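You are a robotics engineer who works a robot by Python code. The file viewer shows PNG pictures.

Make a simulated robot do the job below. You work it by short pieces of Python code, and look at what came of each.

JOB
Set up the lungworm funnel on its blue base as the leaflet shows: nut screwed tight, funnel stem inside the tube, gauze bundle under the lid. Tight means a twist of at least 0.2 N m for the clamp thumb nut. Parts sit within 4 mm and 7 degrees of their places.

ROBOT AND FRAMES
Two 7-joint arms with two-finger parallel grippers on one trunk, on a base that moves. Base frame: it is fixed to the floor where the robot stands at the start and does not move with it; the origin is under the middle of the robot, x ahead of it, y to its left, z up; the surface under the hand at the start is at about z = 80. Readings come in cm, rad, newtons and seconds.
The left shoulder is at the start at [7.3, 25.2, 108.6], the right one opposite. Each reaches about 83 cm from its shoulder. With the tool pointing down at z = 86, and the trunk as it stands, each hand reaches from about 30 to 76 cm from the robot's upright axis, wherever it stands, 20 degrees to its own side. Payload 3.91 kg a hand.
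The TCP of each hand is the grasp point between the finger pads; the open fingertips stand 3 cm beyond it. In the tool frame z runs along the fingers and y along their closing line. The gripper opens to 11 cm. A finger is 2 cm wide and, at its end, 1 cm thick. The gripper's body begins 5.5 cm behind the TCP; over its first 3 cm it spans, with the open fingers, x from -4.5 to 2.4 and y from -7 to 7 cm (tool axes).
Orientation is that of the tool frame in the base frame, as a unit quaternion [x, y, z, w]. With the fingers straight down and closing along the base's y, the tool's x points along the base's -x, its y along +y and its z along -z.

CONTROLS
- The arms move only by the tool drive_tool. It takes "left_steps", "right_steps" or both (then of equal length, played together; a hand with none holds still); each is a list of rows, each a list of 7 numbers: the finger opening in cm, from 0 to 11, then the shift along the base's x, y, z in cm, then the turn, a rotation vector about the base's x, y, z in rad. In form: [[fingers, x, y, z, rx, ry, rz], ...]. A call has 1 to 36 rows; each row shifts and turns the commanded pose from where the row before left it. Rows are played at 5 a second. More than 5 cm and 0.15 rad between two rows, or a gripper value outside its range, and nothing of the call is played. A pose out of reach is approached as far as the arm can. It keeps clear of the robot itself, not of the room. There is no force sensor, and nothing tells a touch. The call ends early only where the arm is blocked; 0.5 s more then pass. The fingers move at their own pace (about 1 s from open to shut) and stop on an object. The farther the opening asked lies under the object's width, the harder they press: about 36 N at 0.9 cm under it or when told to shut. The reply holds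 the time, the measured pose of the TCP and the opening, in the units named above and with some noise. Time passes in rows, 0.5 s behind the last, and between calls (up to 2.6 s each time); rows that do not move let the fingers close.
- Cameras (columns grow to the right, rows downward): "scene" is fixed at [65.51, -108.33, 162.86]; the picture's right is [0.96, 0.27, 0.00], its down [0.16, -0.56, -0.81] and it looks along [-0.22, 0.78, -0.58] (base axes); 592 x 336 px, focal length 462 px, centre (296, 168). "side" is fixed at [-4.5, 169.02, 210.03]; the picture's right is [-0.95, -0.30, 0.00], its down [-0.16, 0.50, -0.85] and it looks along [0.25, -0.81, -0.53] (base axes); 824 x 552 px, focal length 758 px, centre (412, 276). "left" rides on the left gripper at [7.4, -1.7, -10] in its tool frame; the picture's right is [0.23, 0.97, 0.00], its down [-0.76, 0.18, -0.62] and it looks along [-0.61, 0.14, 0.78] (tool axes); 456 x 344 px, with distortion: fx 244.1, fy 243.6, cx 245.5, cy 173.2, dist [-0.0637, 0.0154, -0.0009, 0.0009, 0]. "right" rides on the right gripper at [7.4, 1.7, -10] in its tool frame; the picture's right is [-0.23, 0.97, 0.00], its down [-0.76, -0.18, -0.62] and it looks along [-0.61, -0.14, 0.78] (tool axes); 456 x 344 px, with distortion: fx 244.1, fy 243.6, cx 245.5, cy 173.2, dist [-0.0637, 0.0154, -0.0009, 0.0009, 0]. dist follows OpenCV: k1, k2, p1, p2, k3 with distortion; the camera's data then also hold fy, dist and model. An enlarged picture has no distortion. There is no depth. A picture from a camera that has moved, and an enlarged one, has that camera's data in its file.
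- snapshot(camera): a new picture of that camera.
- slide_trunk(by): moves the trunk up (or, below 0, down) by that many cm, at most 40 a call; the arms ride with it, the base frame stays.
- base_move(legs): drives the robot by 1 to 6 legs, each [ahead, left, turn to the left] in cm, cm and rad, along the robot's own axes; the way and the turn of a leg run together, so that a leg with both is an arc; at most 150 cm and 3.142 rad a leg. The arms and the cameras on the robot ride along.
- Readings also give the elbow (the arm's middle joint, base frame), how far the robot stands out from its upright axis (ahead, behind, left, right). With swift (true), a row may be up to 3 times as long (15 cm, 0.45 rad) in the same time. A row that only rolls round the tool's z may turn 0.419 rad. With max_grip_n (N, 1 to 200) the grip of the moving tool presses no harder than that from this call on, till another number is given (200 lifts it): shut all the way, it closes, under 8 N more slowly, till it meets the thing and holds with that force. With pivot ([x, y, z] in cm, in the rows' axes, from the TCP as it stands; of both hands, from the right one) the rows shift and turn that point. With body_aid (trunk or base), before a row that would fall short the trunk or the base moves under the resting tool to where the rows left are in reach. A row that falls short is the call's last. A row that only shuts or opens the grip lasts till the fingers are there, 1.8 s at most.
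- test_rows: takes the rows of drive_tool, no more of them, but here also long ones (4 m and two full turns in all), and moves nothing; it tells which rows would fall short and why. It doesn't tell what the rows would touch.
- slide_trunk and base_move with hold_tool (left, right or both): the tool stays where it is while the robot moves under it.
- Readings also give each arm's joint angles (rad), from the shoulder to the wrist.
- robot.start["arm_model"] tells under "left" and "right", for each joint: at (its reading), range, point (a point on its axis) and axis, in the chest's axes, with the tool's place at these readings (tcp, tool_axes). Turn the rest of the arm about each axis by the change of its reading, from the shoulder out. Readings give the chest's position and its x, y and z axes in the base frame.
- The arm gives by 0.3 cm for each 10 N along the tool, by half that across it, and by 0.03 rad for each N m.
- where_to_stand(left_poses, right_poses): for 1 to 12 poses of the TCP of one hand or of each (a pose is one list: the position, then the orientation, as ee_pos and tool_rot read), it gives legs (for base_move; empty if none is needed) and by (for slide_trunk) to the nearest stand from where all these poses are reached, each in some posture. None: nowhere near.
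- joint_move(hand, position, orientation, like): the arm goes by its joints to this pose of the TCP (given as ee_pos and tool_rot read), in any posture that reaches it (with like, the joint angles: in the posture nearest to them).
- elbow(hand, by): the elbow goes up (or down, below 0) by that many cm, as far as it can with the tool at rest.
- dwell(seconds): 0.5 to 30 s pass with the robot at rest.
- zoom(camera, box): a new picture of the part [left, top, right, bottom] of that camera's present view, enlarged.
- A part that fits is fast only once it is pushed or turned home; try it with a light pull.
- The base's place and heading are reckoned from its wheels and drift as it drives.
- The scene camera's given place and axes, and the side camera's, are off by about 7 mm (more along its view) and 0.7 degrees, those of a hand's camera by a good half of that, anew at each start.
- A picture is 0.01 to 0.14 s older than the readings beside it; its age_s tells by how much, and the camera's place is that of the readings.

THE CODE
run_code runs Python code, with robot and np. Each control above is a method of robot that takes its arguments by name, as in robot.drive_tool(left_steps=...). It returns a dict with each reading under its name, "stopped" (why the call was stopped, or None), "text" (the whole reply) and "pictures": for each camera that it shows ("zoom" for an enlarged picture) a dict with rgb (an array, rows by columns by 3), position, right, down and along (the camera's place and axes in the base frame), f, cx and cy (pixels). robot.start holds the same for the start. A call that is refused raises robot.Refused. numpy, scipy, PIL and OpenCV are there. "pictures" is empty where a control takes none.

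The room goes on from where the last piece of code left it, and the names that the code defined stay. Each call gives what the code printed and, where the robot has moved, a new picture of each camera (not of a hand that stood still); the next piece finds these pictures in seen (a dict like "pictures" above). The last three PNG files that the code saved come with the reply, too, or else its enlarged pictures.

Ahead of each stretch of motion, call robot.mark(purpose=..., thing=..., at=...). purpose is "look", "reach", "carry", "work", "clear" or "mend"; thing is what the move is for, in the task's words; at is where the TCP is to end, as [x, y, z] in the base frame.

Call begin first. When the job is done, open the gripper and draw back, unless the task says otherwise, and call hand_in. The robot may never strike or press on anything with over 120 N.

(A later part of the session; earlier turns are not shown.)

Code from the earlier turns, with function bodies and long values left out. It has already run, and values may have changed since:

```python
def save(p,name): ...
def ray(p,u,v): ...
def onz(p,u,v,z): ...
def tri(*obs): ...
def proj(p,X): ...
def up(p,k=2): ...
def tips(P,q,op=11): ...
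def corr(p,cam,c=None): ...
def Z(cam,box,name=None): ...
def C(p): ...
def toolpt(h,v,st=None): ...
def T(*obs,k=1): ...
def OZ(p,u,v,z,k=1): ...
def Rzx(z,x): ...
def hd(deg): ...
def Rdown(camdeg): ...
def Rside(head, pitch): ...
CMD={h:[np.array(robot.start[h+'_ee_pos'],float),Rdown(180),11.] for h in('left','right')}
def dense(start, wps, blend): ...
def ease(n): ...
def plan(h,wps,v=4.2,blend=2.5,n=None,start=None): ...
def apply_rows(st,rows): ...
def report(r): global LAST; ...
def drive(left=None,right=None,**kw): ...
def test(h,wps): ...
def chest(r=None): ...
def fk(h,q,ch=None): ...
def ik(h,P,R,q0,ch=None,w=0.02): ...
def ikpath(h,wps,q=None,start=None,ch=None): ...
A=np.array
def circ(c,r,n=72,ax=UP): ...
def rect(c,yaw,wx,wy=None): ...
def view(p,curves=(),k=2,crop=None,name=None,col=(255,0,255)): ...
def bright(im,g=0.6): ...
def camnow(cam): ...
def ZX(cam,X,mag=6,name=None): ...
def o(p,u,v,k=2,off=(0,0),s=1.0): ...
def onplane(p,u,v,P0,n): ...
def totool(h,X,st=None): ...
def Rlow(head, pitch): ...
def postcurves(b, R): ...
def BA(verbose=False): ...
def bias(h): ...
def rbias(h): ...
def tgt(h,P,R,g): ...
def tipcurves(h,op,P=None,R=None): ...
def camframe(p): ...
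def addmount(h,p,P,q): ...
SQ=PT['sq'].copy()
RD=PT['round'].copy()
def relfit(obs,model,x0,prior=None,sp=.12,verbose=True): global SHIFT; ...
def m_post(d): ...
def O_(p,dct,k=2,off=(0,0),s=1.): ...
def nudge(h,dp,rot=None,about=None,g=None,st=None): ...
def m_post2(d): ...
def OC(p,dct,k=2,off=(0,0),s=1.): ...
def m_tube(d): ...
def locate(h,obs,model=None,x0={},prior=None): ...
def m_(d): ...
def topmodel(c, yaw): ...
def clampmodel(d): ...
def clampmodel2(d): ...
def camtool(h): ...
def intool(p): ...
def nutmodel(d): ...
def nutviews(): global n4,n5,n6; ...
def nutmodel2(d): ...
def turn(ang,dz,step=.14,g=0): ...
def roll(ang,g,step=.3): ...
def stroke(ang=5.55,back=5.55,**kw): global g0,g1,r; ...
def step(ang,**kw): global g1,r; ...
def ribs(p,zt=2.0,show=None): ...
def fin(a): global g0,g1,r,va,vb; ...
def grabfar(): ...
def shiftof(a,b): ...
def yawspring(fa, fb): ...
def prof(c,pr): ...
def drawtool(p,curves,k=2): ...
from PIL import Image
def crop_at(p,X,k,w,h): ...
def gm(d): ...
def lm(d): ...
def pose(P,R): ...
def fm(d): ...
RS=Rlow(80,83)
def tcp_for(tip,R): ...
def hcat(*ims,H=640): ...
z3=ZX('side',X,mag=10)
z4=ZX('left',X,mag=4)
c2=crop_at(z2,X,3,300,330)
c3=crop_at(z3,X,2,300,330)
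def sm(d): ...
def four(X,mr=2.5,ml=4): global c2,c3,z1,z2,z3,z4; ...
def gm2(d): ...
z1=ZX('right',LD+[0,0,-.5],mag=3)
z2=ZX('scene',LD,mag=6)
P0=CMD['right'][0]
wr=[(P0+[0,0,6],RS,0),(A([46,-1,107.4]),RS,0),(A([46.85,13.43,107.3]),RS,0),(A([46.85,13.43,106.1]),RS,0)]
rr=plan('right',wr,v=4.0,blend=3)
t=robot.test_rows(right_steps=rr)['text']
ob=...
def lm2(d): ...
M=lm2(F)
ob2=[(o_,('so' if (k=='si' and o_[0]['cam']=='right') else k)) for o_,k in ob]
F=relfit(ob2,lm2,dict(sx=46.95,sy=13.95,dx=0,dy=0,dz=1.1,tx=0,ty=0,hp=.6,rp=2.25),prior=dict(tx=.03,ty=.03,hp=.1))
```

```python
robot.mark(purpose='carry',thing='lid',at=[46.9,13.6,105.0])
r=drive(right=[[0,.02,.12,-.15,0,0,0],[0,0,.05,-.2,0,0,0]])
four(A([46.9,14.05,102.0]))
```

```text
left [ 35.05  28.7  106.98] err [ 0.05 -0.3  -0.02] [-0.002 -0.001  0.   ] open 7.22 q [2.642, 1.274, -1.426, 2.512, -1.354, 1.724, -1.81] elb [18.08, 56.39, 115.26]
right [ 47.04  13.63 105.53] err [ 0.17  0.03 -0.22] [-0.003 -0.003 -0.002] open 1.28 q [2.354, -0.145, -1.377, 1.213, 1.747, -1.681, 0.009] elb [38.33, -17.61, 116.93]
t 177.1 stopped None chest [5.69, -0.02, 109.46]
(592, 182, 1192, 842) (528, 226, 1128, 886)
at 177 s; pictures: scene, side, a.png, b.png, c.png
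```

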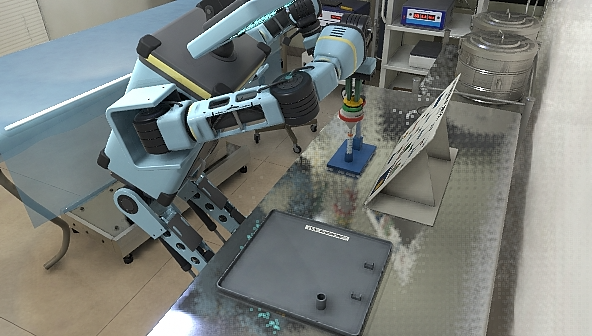

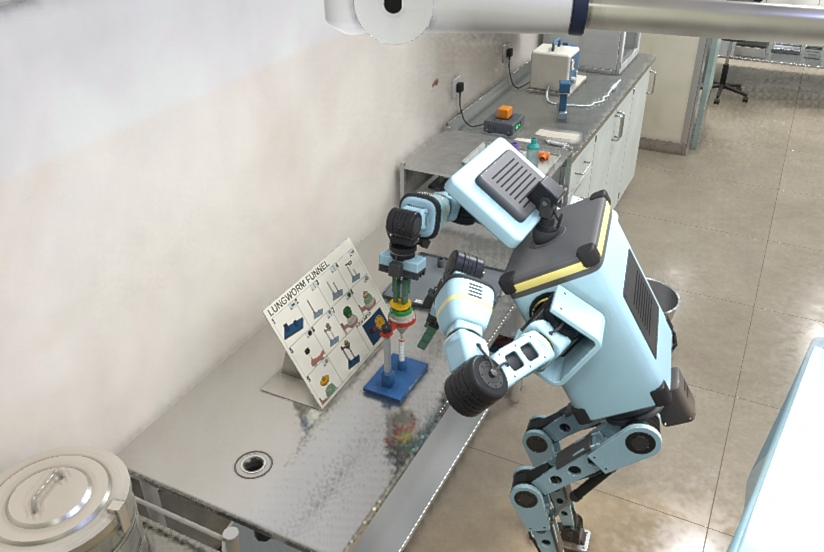

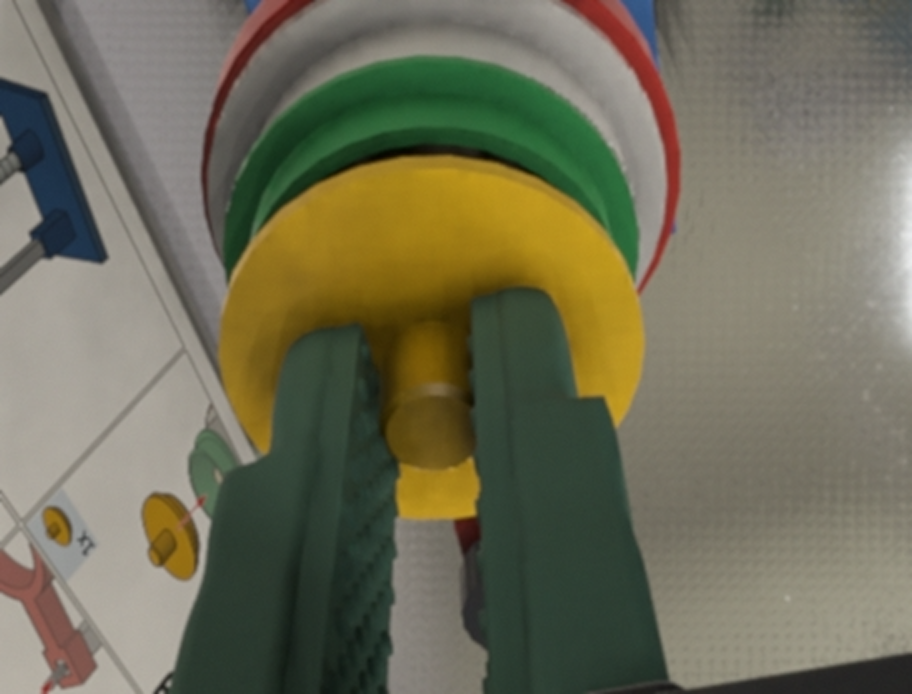

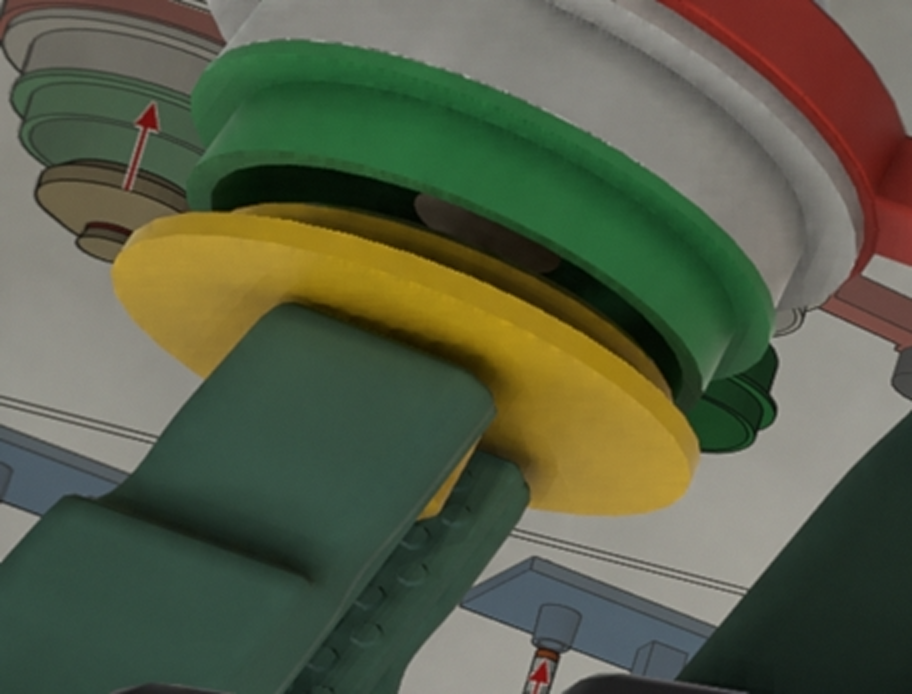

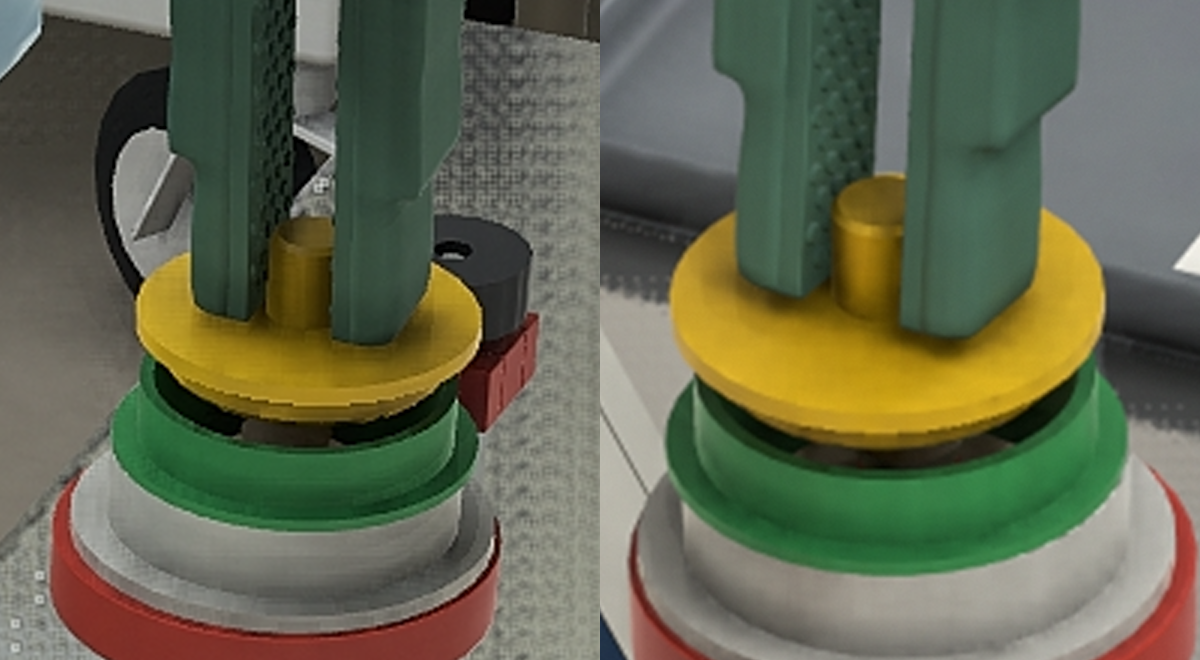

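```python
ob=OC(z1,{'so':[(435,126),(330,159),(540,161)],'si':[(435,145)],'sf':[(435,56),(223,245),(639,250)],'lb':[(435,155)],'lt':[(435,165),(219,343),(644,338),(435,519)]},k=2,s=1.)
ob+=OC(z4,{'si':[(210,195),(290,166),(420,194),(565,259),(681,380)],'so':[(186,187),(703,387)],'lt':[(113,273),(200,236),(697,476),(600,516)],'lb':[(190,212),(430,265),(640,375)],'pl':[(280,203),(430,235),(600,318)]},k=2,s=1.2)
ob+=OC(z2,{'si':[(155,372),(445,386),(298,447)],'so':[(140,370),(460,388)],'lt':[(135,308),(482,321),(308,396)],'lb':[(308,409)],'pl':[(308,424)]},k=3,off=c2[:2],s=.6)
ob+=OC(z3,{'si':[(897,468)],'so':[(696,378),(1097,365)],'sf':[(667,432),(1128,425),(897,574)],'lt':[(670,295),(1106,285),(887,417)],'lb':[(887,435)],'pl':[(887,449)]},k=2,off=(c3[0]-600,c3[1]),s=.9)
F=relfit(ob,lm2,dict(sx=46.95,sy=13.95,dx=0,dy=0,dz=.8,tx=0,ty=0,hp=.6,rp=2.25),prior=dict(tx=.03,ty=.03,hp=.1))
```

```text
{'sx': (47.017, 0.064), 'sy': (13.971, 0.077), 'dx': (0.069, 0.014), 'dy': (0.095, 0.017), 'dz': (0.854, 0.016), 'tx': (0.015, 0.007), 'ty': (-0.007, 0.006), 'hp': (0.51, 0.058), 'rp': (2.331, 0.095)}
cam shifts {'left': [0.06, 0.07, 0.03], 'right': [0.02, 0.04, -0.07], 'scene': [-0.06, -0.13, -0.18], 'side': [-0.02, 0.02, -0.0]}
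[('ri', 'so', [-1.3]), ('ri', 'so', [1.3]), ('ri', 'so', [2.1]), ('ri', 'si', [-0.9]), ('ri', 'sf', [0.1]), ('ri', 'sf', [0.3]), ('ri', 'sf', [-1.5]), ('ri', 'lb', [0.2]), ('ri', 'lt', [-0.9]), ('ri', 'lt', [-0.1]), ('ri', 'lt', [1.1]), ('ri', 'lt', [0.2]), ('le', 'si', [-0.5]), ('le', 'si', [-1.9]), ('le', 'si', [-1.0]), ('le', 'si', [-0.8]), ('le', 'si', [1.0]), ('le', 'so', [1.6]), ('le', 'so', [0.6]), ('le', 'lt', [0.2]), ('le', 'lt', [0.4]), ('le', 'lt', [-1.1]), ('le', 'lt', [-1.1]), ('le', 'lb', [-0.4]), ('le', 'lb', [1.7]), ('le', 'lb', [1.3]), ('le', 'pl', [-0.3]), ('le', 'pl', [0.0]), ('le', 'pl', [0.3]), ('sc', 'si', [0.0]), ('sc', 'si', [-0.3]), ('sc', 'si', [-0.3]), ('sc', 'so', [-0.2]), ('sc', 'so', [-0.5]), ('sc', 'lt', [-0.8]), ('sc', 'lt', [-0.1]), ('sc', 'lt', [-0.9]), ('sc', 'lb', [0.4]), ('sc', 'pl', [0.5]), ('si', 'si', [0.7]), ('si', 'so', [-0.1]), ('si', 'so', [0.1]), ('si', 'sf', [-1.2]), ('si', 'sf', [-0.7]), ('si', 'sf', [0.6]), ('si', 'lt', [-0.2]), ('si', 'lt', [-0.9]), ('si', 'lt', [-1.2]), ('si', 'lb', [-0.3]), ('si', 'pl', [-0.5])]
at 177 s; pictures: none, as the robot has not moved
```

```python
r=drive(right=[[0,-.08,-.07,-.12,0,0,0],[0,0,0,-.2,0,0,0],[0,0,0,-.2,0,0,0],[0,0,0,-.2,0,0,0],[0,0,0,-.13,0,0,0]])
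four(A([46.9,14.05,101.0]))
```

```text
left [ 35.04  28.71 106.99] err [ 0.04 -0.29 -0.01] [-0.002 -0.001  0.   ] open 7.22 q [2.642, 1.274, -1.426, 2.512, -1.354, 1.724, -1.81] elb [18.08, 56.39, 115.26]
right [ 46.87  13.42 104.81] err [ 0.08 -0.11 -0.09] [-0.003 -0.003 -0.002] open 1.28 q [2.34, -0.136, -1.382, 1.237, 1.738, -1.672, 0.019] elb [38.89, -17.78, 116.58]
t 178.5 stopped None chest [5.68, -0.01, 109.46]
(588, 165, 1188, 825) (520, 221, 1120, 881)
at 179 s; pictures: scene, right, side, a.png, b.png, c.png
```

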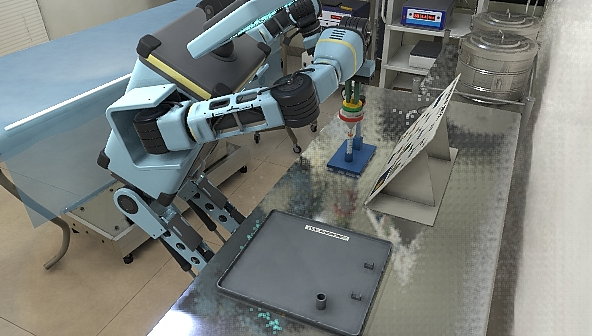

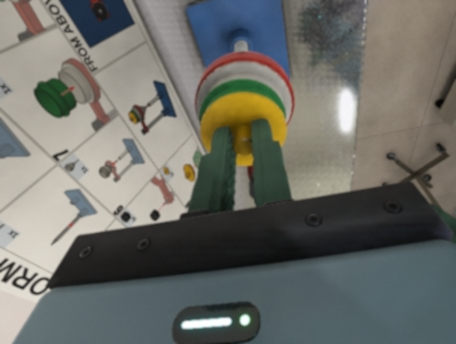

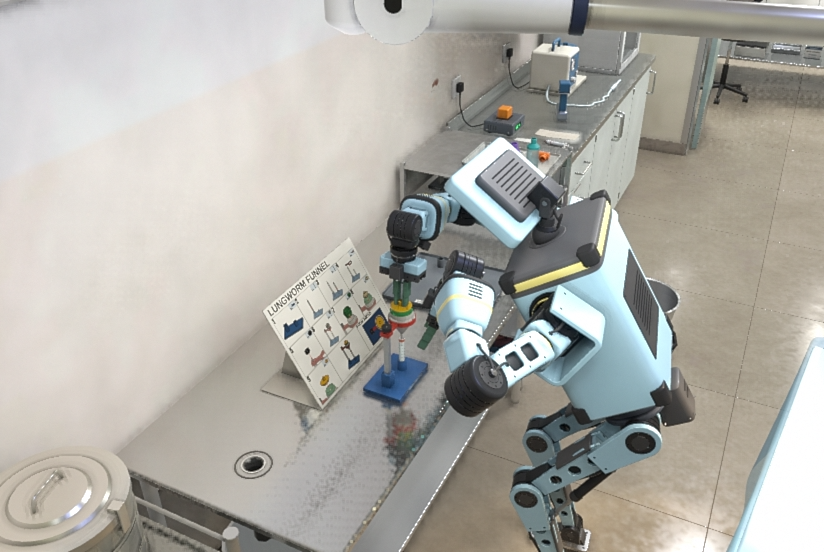

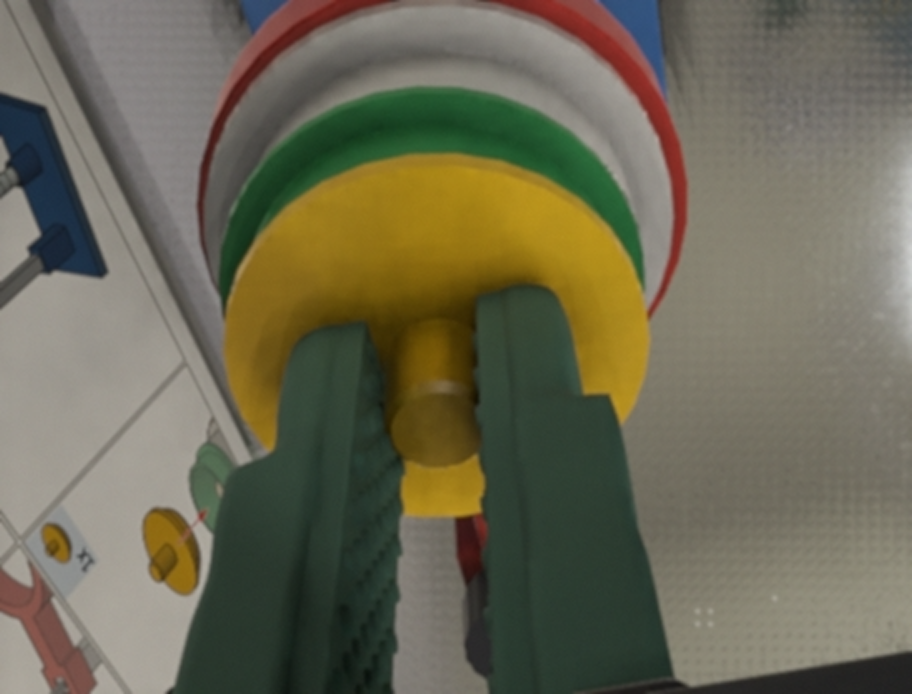

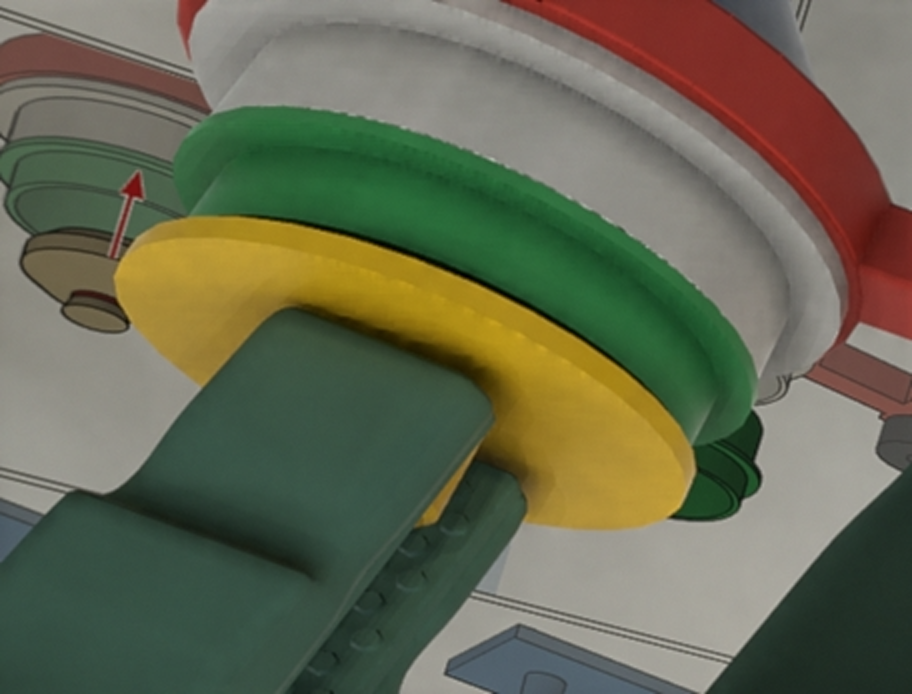

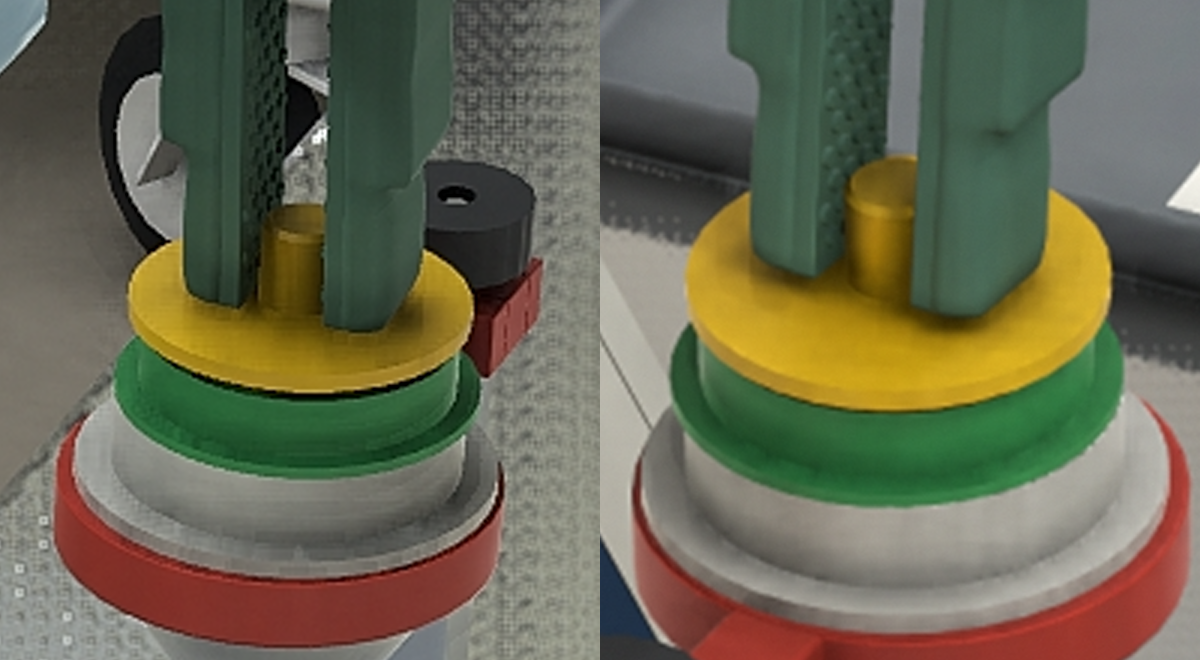

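```python
robot.mark(purpose='work',thing='lid',at=[46.8,13.5,104.4])
r=drive(right=[[0,0,0,-.2,0,0,0],[0,0,0,-.17,0,0,0],[0,0,0,-.13,0,0,0]])
four(A([46.9,14.05,101.0]))
```

```text
left [ 35.01  28.69 107.  ] err [ 0.01 -0.31  0.  ] [-0.002 -0.001 -0.002] open 7.22 q [2.642, 1.274, -1.426, 2.513, -1.356, 1.724, -1.81] elb [18.08, 56.39, 115.26]
right [ 46.86  13.47 104.57] err [ 0.07 -0.06  0.17] [ 0.001 -0.002 -0.002] open 1.28 q [2.335, -0.133, -1.382, 1.246, 1.733, -1.665, 0.024] elb [38.83, -17.83, 116.36]
t 179.4 stopped None chest [5.64, -0.03, 109.47]
(588, 165, 1188, 825) (520, 221, 1120, 881)
at 179 s; pictures: scene, side, a.png, b.png, c.png
```

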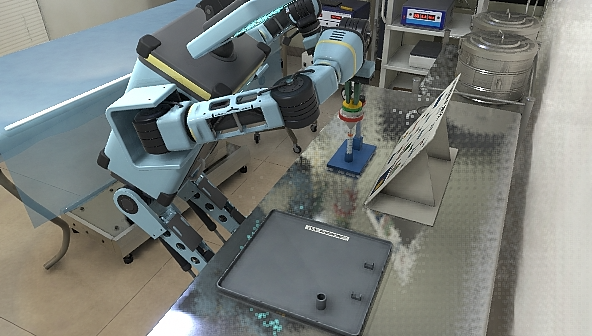

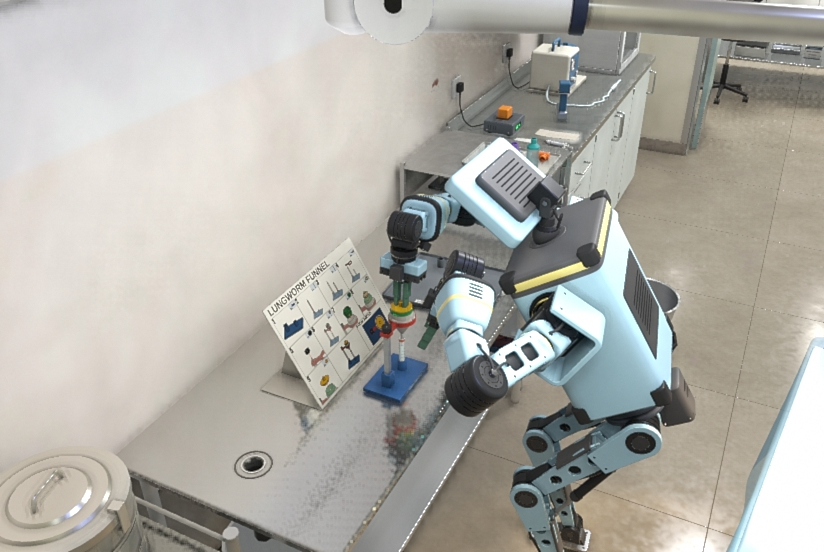

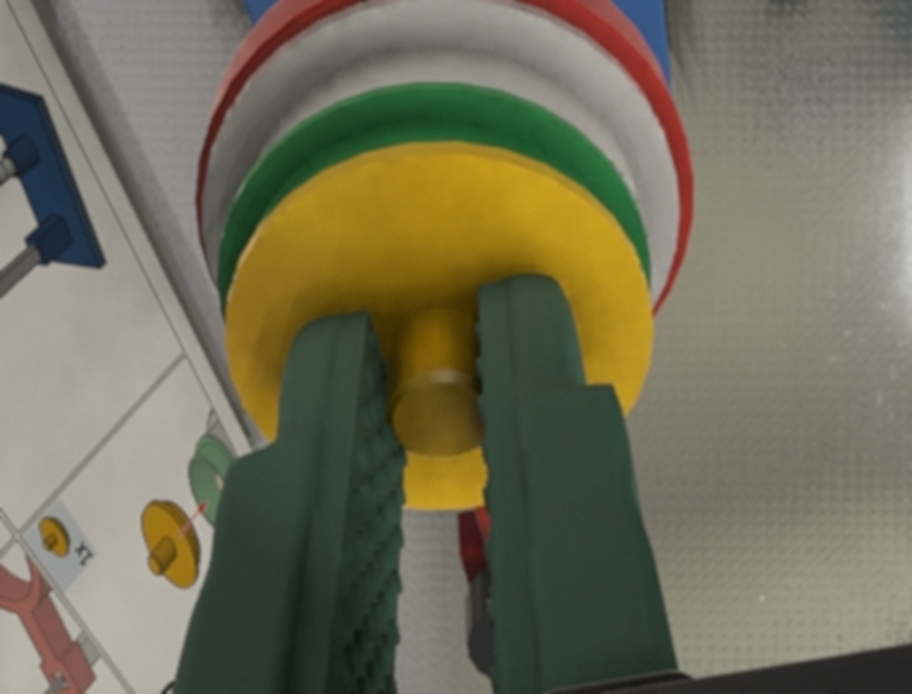

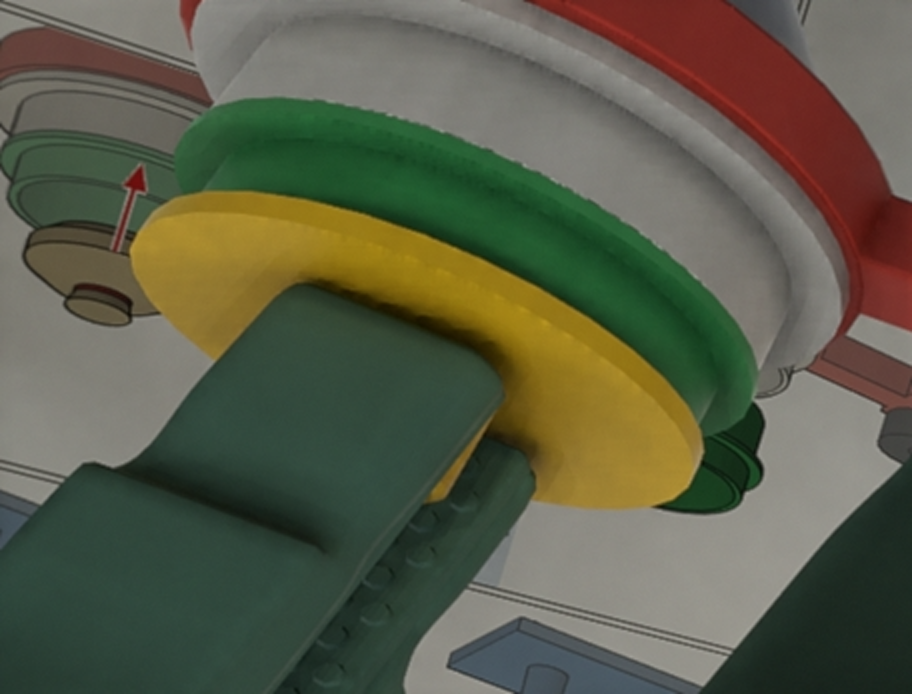

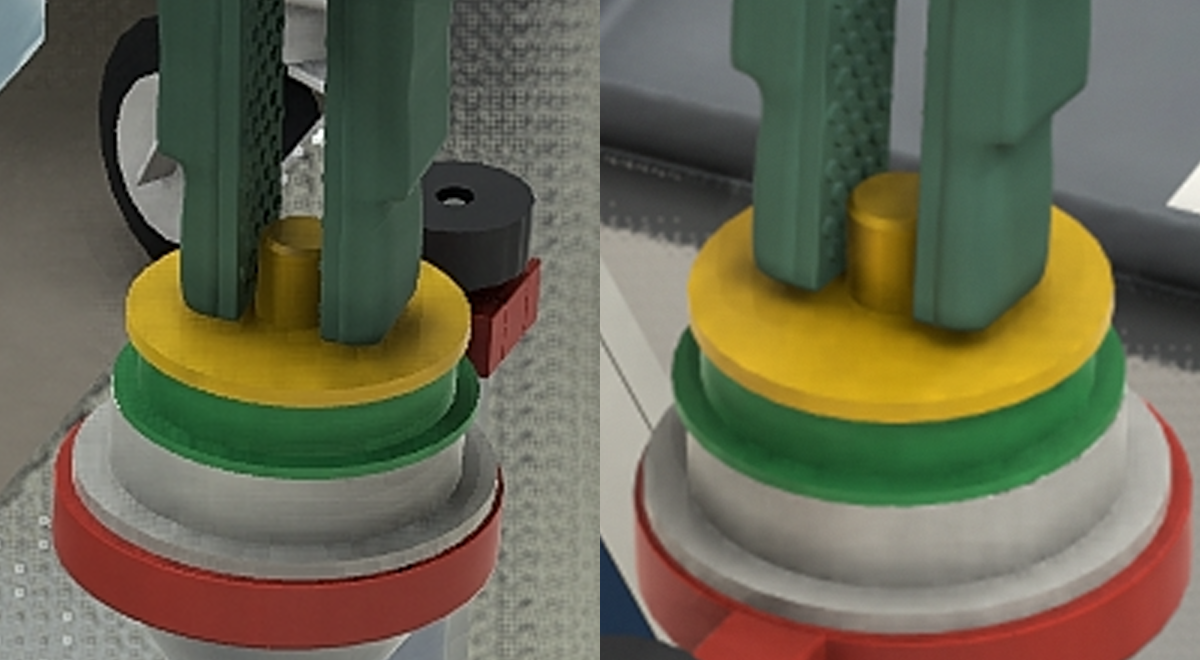

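```python
ob=OC(z1,{'sf':[(437,82),(218,290),(652,290)],'lb':[(437,142)],'lt':[(437,152),(226,335),(654,328),(440,510)]},k=2,s=1.)
ob+=OC(z4,{'sf':[(175,160),(260,97),(500,152),(650,240),(757,385)],'lt':[(131,253),(220,213),(702,466),(610,509)],'lb':[(220,191),(450,246),(650,355)]},k=2,s=1.2)
ob+=OC(z2,{'sf':[(112,385),(479,402),(295,479)],'lt':[(126,307),(471,320),(298,394)],'lb':[(298,408)]},k=3,off=c2[:2],s=.6)
ob+=OC(z3,{'sf':[(672,368),(1127,360),(897,506)],'lt':[(688,288),(1115,278),(900,404)],'lb':[(900,422)]},k=2,off=(c3[0]-600,c3[1]),s=.9)
F=relfit(ob,lm2,dict(sx=46.95,sy=13.95,dx=0,dy=0,dz=0,tx=0,ty=0,hp=.6,rp=2.25),prior=dict(tx=.03,ty=.03,hp=.1,rp=.1),verbose=False)
```

```text
{'sx': (46.951, 0.064), 'sy': (13.901, 0.078), 'dx': (-0.032, 0.016), 'dy': (0.035, 0.02), 'dz': (-0.063, 0.018), 'tx': (0.009, 0.007), 'ty': (-0.009, 0.007), 'hp': (0.6, 0.1), 'rp': (2.25, 0.1)}
at 179 s; pictures: none, as the robot has not moved
```

```python
robot.mark(purpose='clear',thing='lid',at=[39,-14,108])
r=drive(right=[[0,0,0,.18,0,0,0],[3.5,0,0,0,0,0,0]])
P0=CMD['right'][0]
wr=[(P0+[0,-.2,3.6],RS,4.5),(A([39,-14,108]),Rlow(80,65),7)]
rr=plan('right',wr,v=4.0,blend=1.2)
t=robot.test_rows(right_steps=rr)['text'];print(t)
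if t.startswith('every'): r=drive(right=rr)
X=A([47.3,16,93])
zf=ZX('left',X,mag=1.8);zf2=ZX('side',X,mag=6);zf3=ZX('scene',X,mag=4)
Image.fromarray(hcat(view(zf,[],k=2)[::-1,::-1],view(zf2,[],k=1)[:,200:640],view(zf3,[],k=2)[:,380:820],H=800)).save('a.png')
```

```text
left [ 35.02  28.69 106.99] err [ 0.02 -0.31 -0.01] [-0.002 -0.001 -0.002] open 7.22 q [2.642, 1.274, -1.426, 2.512, -1.354, 1.724, -1.81] elb [18.08, 56.39, 115.26]
right [ 46.87  13.59 104.71] err [0.08 0.06 0.13] [ 0.003 -0.003 -0.004] open 3.48 q [2.335, -0.134, -1.382, 1.243, 1.731, -1.665, 0.023] elb [38.93, -17.85, 116.49]
t 180.1 stopped None chest [5.66, -0.02, 109.47]
every row is in reach
left [ 35.04  28.69 106.99] err [ 0.04 -0.31 -0.01] [-0.002 -0.001  0.   ] open 7.22 q [2.642, 1.274, -1.426, 2.513, -1.356, 1.724, -1.81] elb [18.08, 56.39, 115.26]
right [ 39.02 -14.1  107.92] err [ 0.02 -0.1  -0.08] [ 0.001 -0.002  0.001] open 6.95 q [2.169, 0.864, -1.052, 2.192, 1.946, -1.559, 0.023] elb [30.84, -48.84, 111.54]
t 182.9 stopped None chest [5.67, -0.03, 109.49]
at 183 s; pictures: scene, right, side
```

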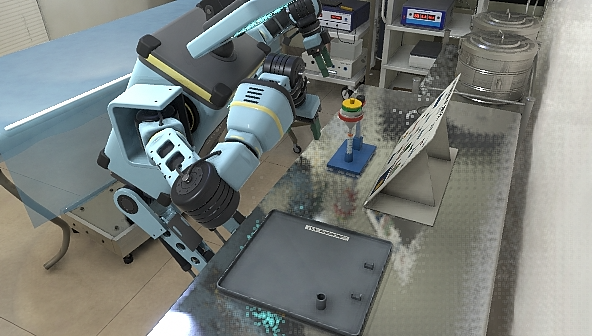

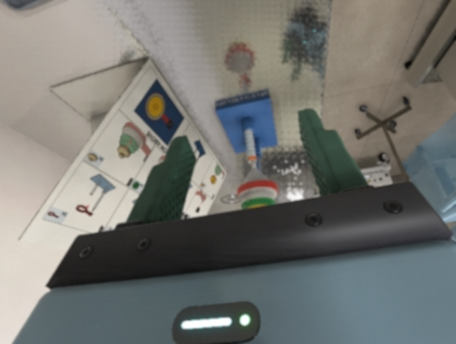

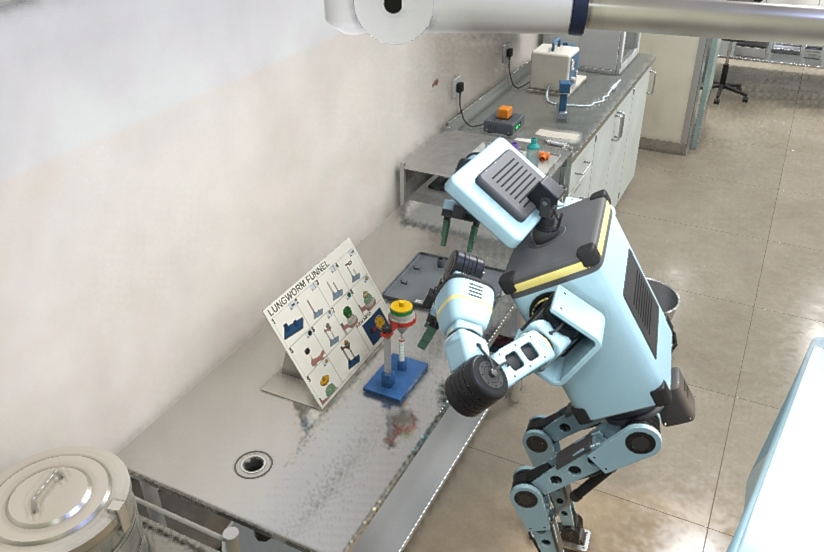

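```python
X=A([47.3,16,92])
zf=ZX('left',X,mag=1.8);zf2=ZX('side',X,mag=5);zf3=ZX('scene',X,mag=3.5)
Image.fromarray(hcat(view(zf,[],k=2)[::-1,::-1],view(zf2,[],k=1)[:,140:600],view(zf3,[],k=2)[:,380:820],H=800)).save('f1.png')
ax=[A([[RD[0],RD[1],81.3],[RD[0],RD[1],104]]),A([[SQ[0],SQ[1],81.3],[SQ[0],SQ[1],101]])]
a=ZX('side',A([47.2,16,93]),mag=7);b=ZX('scene',A([47.2,16,93]),mag=4.5)
Image.fromarray(hcat(view(a,ax,k=2)[:,560:1150],view(b,ax,k=3)[:,640:1150],H=1100)).save('f2.png')
```

```text
at 183 s; pictures: f2.png
```

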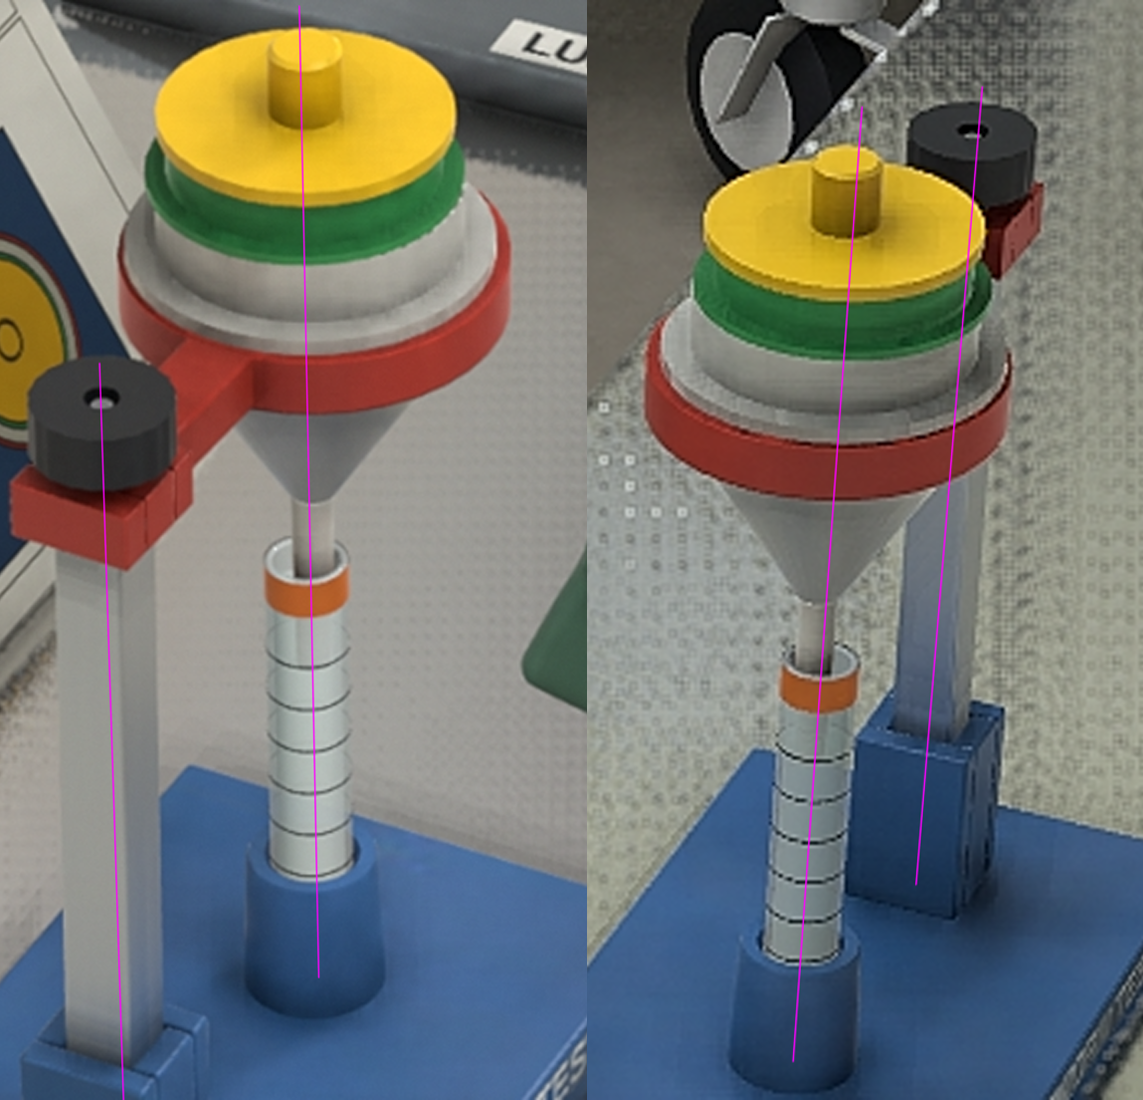

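```python
zl=ZX('left',A([46.9,14.1,92.5]),mag=2.0)
print(zl['rgb'].shape)
view(zl,[],k=3,name='g1.png')
Image.fromarray(view(a,[],k=2)[:,560:1150]).save('g2.png');Image.fromarray(view(b,[],k=3)[:,640:1150]).save('g3.png')
print(a['rgb'].shape,b['rgb'].shape)
```

```text
(347, 456, 3)
(552, 824, 3) (336, 592, 3)
at 183 s; pictures: g1.png, g2.png, g3.png
```

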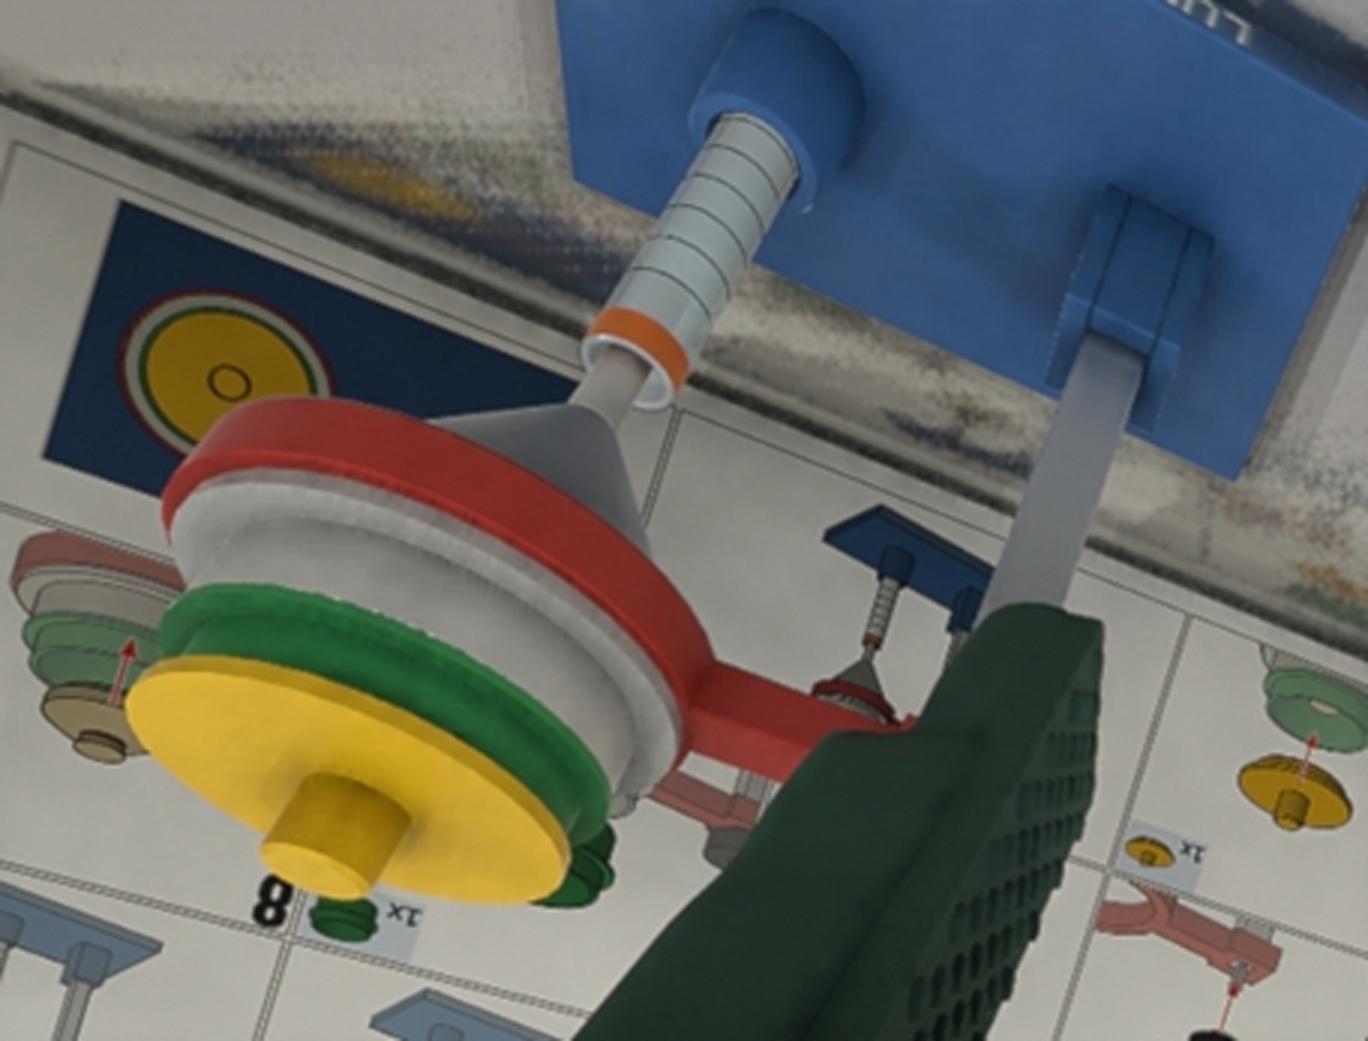

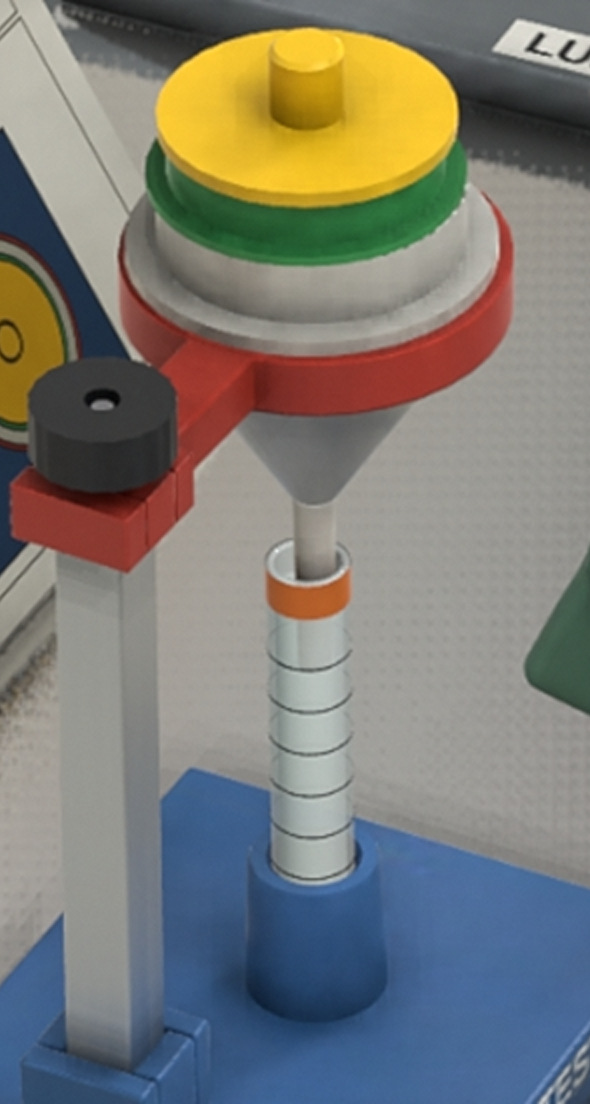

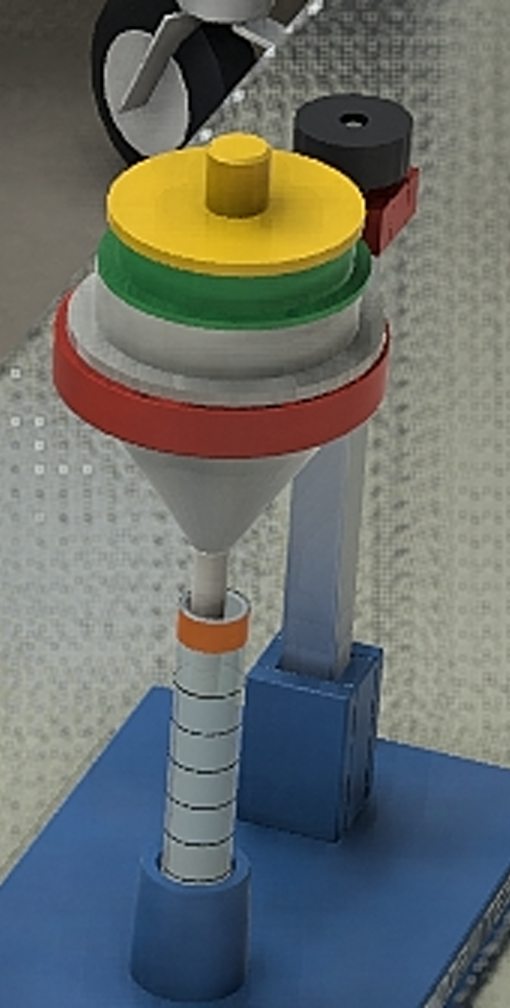

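```python
ob=OC(a,{'sb':[(246,970),(387,966),(317,1019)],'st':[(249,862),(378,858)],'tube':[(266,563),(351,561),(308,586)],'ring':[(119,262),(513,250),(330,357)],'fl':[(124,243),(500,235),(315,343)],'sf':[(146,178),(468,170),(307,266)],'lt':[(156,115),(459,108),(307,194)],'kn':[(270,52),(344,50),(307,72)],'thr':[(294,497),(336,496)]},k=2,off=(560,0),s=.7)
ob+=OC(b,{'sb':[(132,963),(250,968),(190,999)],'st':[(139,872),(251,877)],'tube':[(177,604),(251,607),(213,624)],'ring':[(55,326),(390,338),(220,409)],'fl':[(68,314),(385,326),(225,392)],'sf':[(98,258),(372,268),(233,330)],'lt':[(107,202),(366,210),(236,266)],'kn':[(206,151),(271,152),(238,168)],'thr':[(192,545),(229,547)]},k=3,off=(640,0),s=.7)
ob+=OC(zl,{'sb':[(770,9),(865,100),(830,35)],'st':[(690,118),(745,92),(818,180)],'tube':[(582,352),(615,334),(673,395),(650,409)],'ring':[(163,505),(260,446),(500,520),(690,700)],'fl':[(170,540),(280,485),(672,750)],'sf':[(160,640),(250,583),(450,634),(611,800)],'lt':[(127,708),(220,674),(565,870),(500,903)],'kn':[(262,850),(372,885)],'thr':[(568,402),(617,428)]},k=3,s=1.5)
def am(d):
    S=A([d['x'],d['y'],0.]);c=lambda n,z,r: circ(S+[d[n+'x'],d[n+'y'],z],r,n=144)
    return dict(sb=circ(S+[0,0,81.3],d['r1'],n=144),st=circ(S+[0,0,84.32],d['r2'],n=144),tube=c('t',d['tz'],.81),ring=c('r',d['rz'],3.7),fl=c('f',d['fz'],3.5),sf=c('s',d['sz'],2.97),lt=c('l',d['lz'],2.79),kn=c('l',d['lz']+1.28,.69),thr=c('h',d['rz']-5.5,.42))
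x0=dict(x=46.9,y=14.1,r1=1.4,r2=1.3,tz=91.4,rz=98.56,fz=98.9,sz=100.2,lz=101.7)
for n in 'trfslh': x0[n+'x']=0;x0[n+'y']=0
F=relfit(ob,am,x0,verbose=False)
for n,nm in zip('trfhsl',['tube top','ring','funnel flange','funnel throat','sieve','lid']): print(nm,round(F[n+'x'],2),round(F[n+'y'],2),'->',round(np.hypot(F[n+'x'],F[n+'y']),2))
```

```text
{'x': (47.003, 0.075), 'y': (14.115, 0.094), 'r1': (1.385, 0.016), 'r2': (1.303, 0.019), 'tz': (91.256, 0.042), 'rz': (98.39, 0.037), 'fz': (98.678, 0.041), 'sz': (99.959, 0.04), 'lz': (101.431, 0.034), 'tx': (-0.021, 0.026), 'ty': (0.007, 0.049), 'rx': (-0.224, 0.025), 'ry': (-0.202, 0.048), 'fx': (-0.177, 0.025), 'fy': (-0.137, 0.049), 'sx': (-0.075, 0.026), 'sy': (-0.222, 0.05), 'lx': (-0.121, 0.022), 'ly': (-0.209, 0.043), 'hx': (-0.184, 0.028), 'hy': (-0.001, 0.053)}
tube top -0.02 0.01 -> 0.02
ring -0.22 -0.2 -> 0.3
funnel flange -0.18 -0.14 -> 0.22
funnel throat -0.18 -0.0 -> 0.18
sieve -0.07 -0.22 -> 0.23
lid -0.12 -0.21 -> 0.24
at 183 s; pictures: none, as the robot has not moved
```

Request:
hand_in()

```text
Handed in.
```

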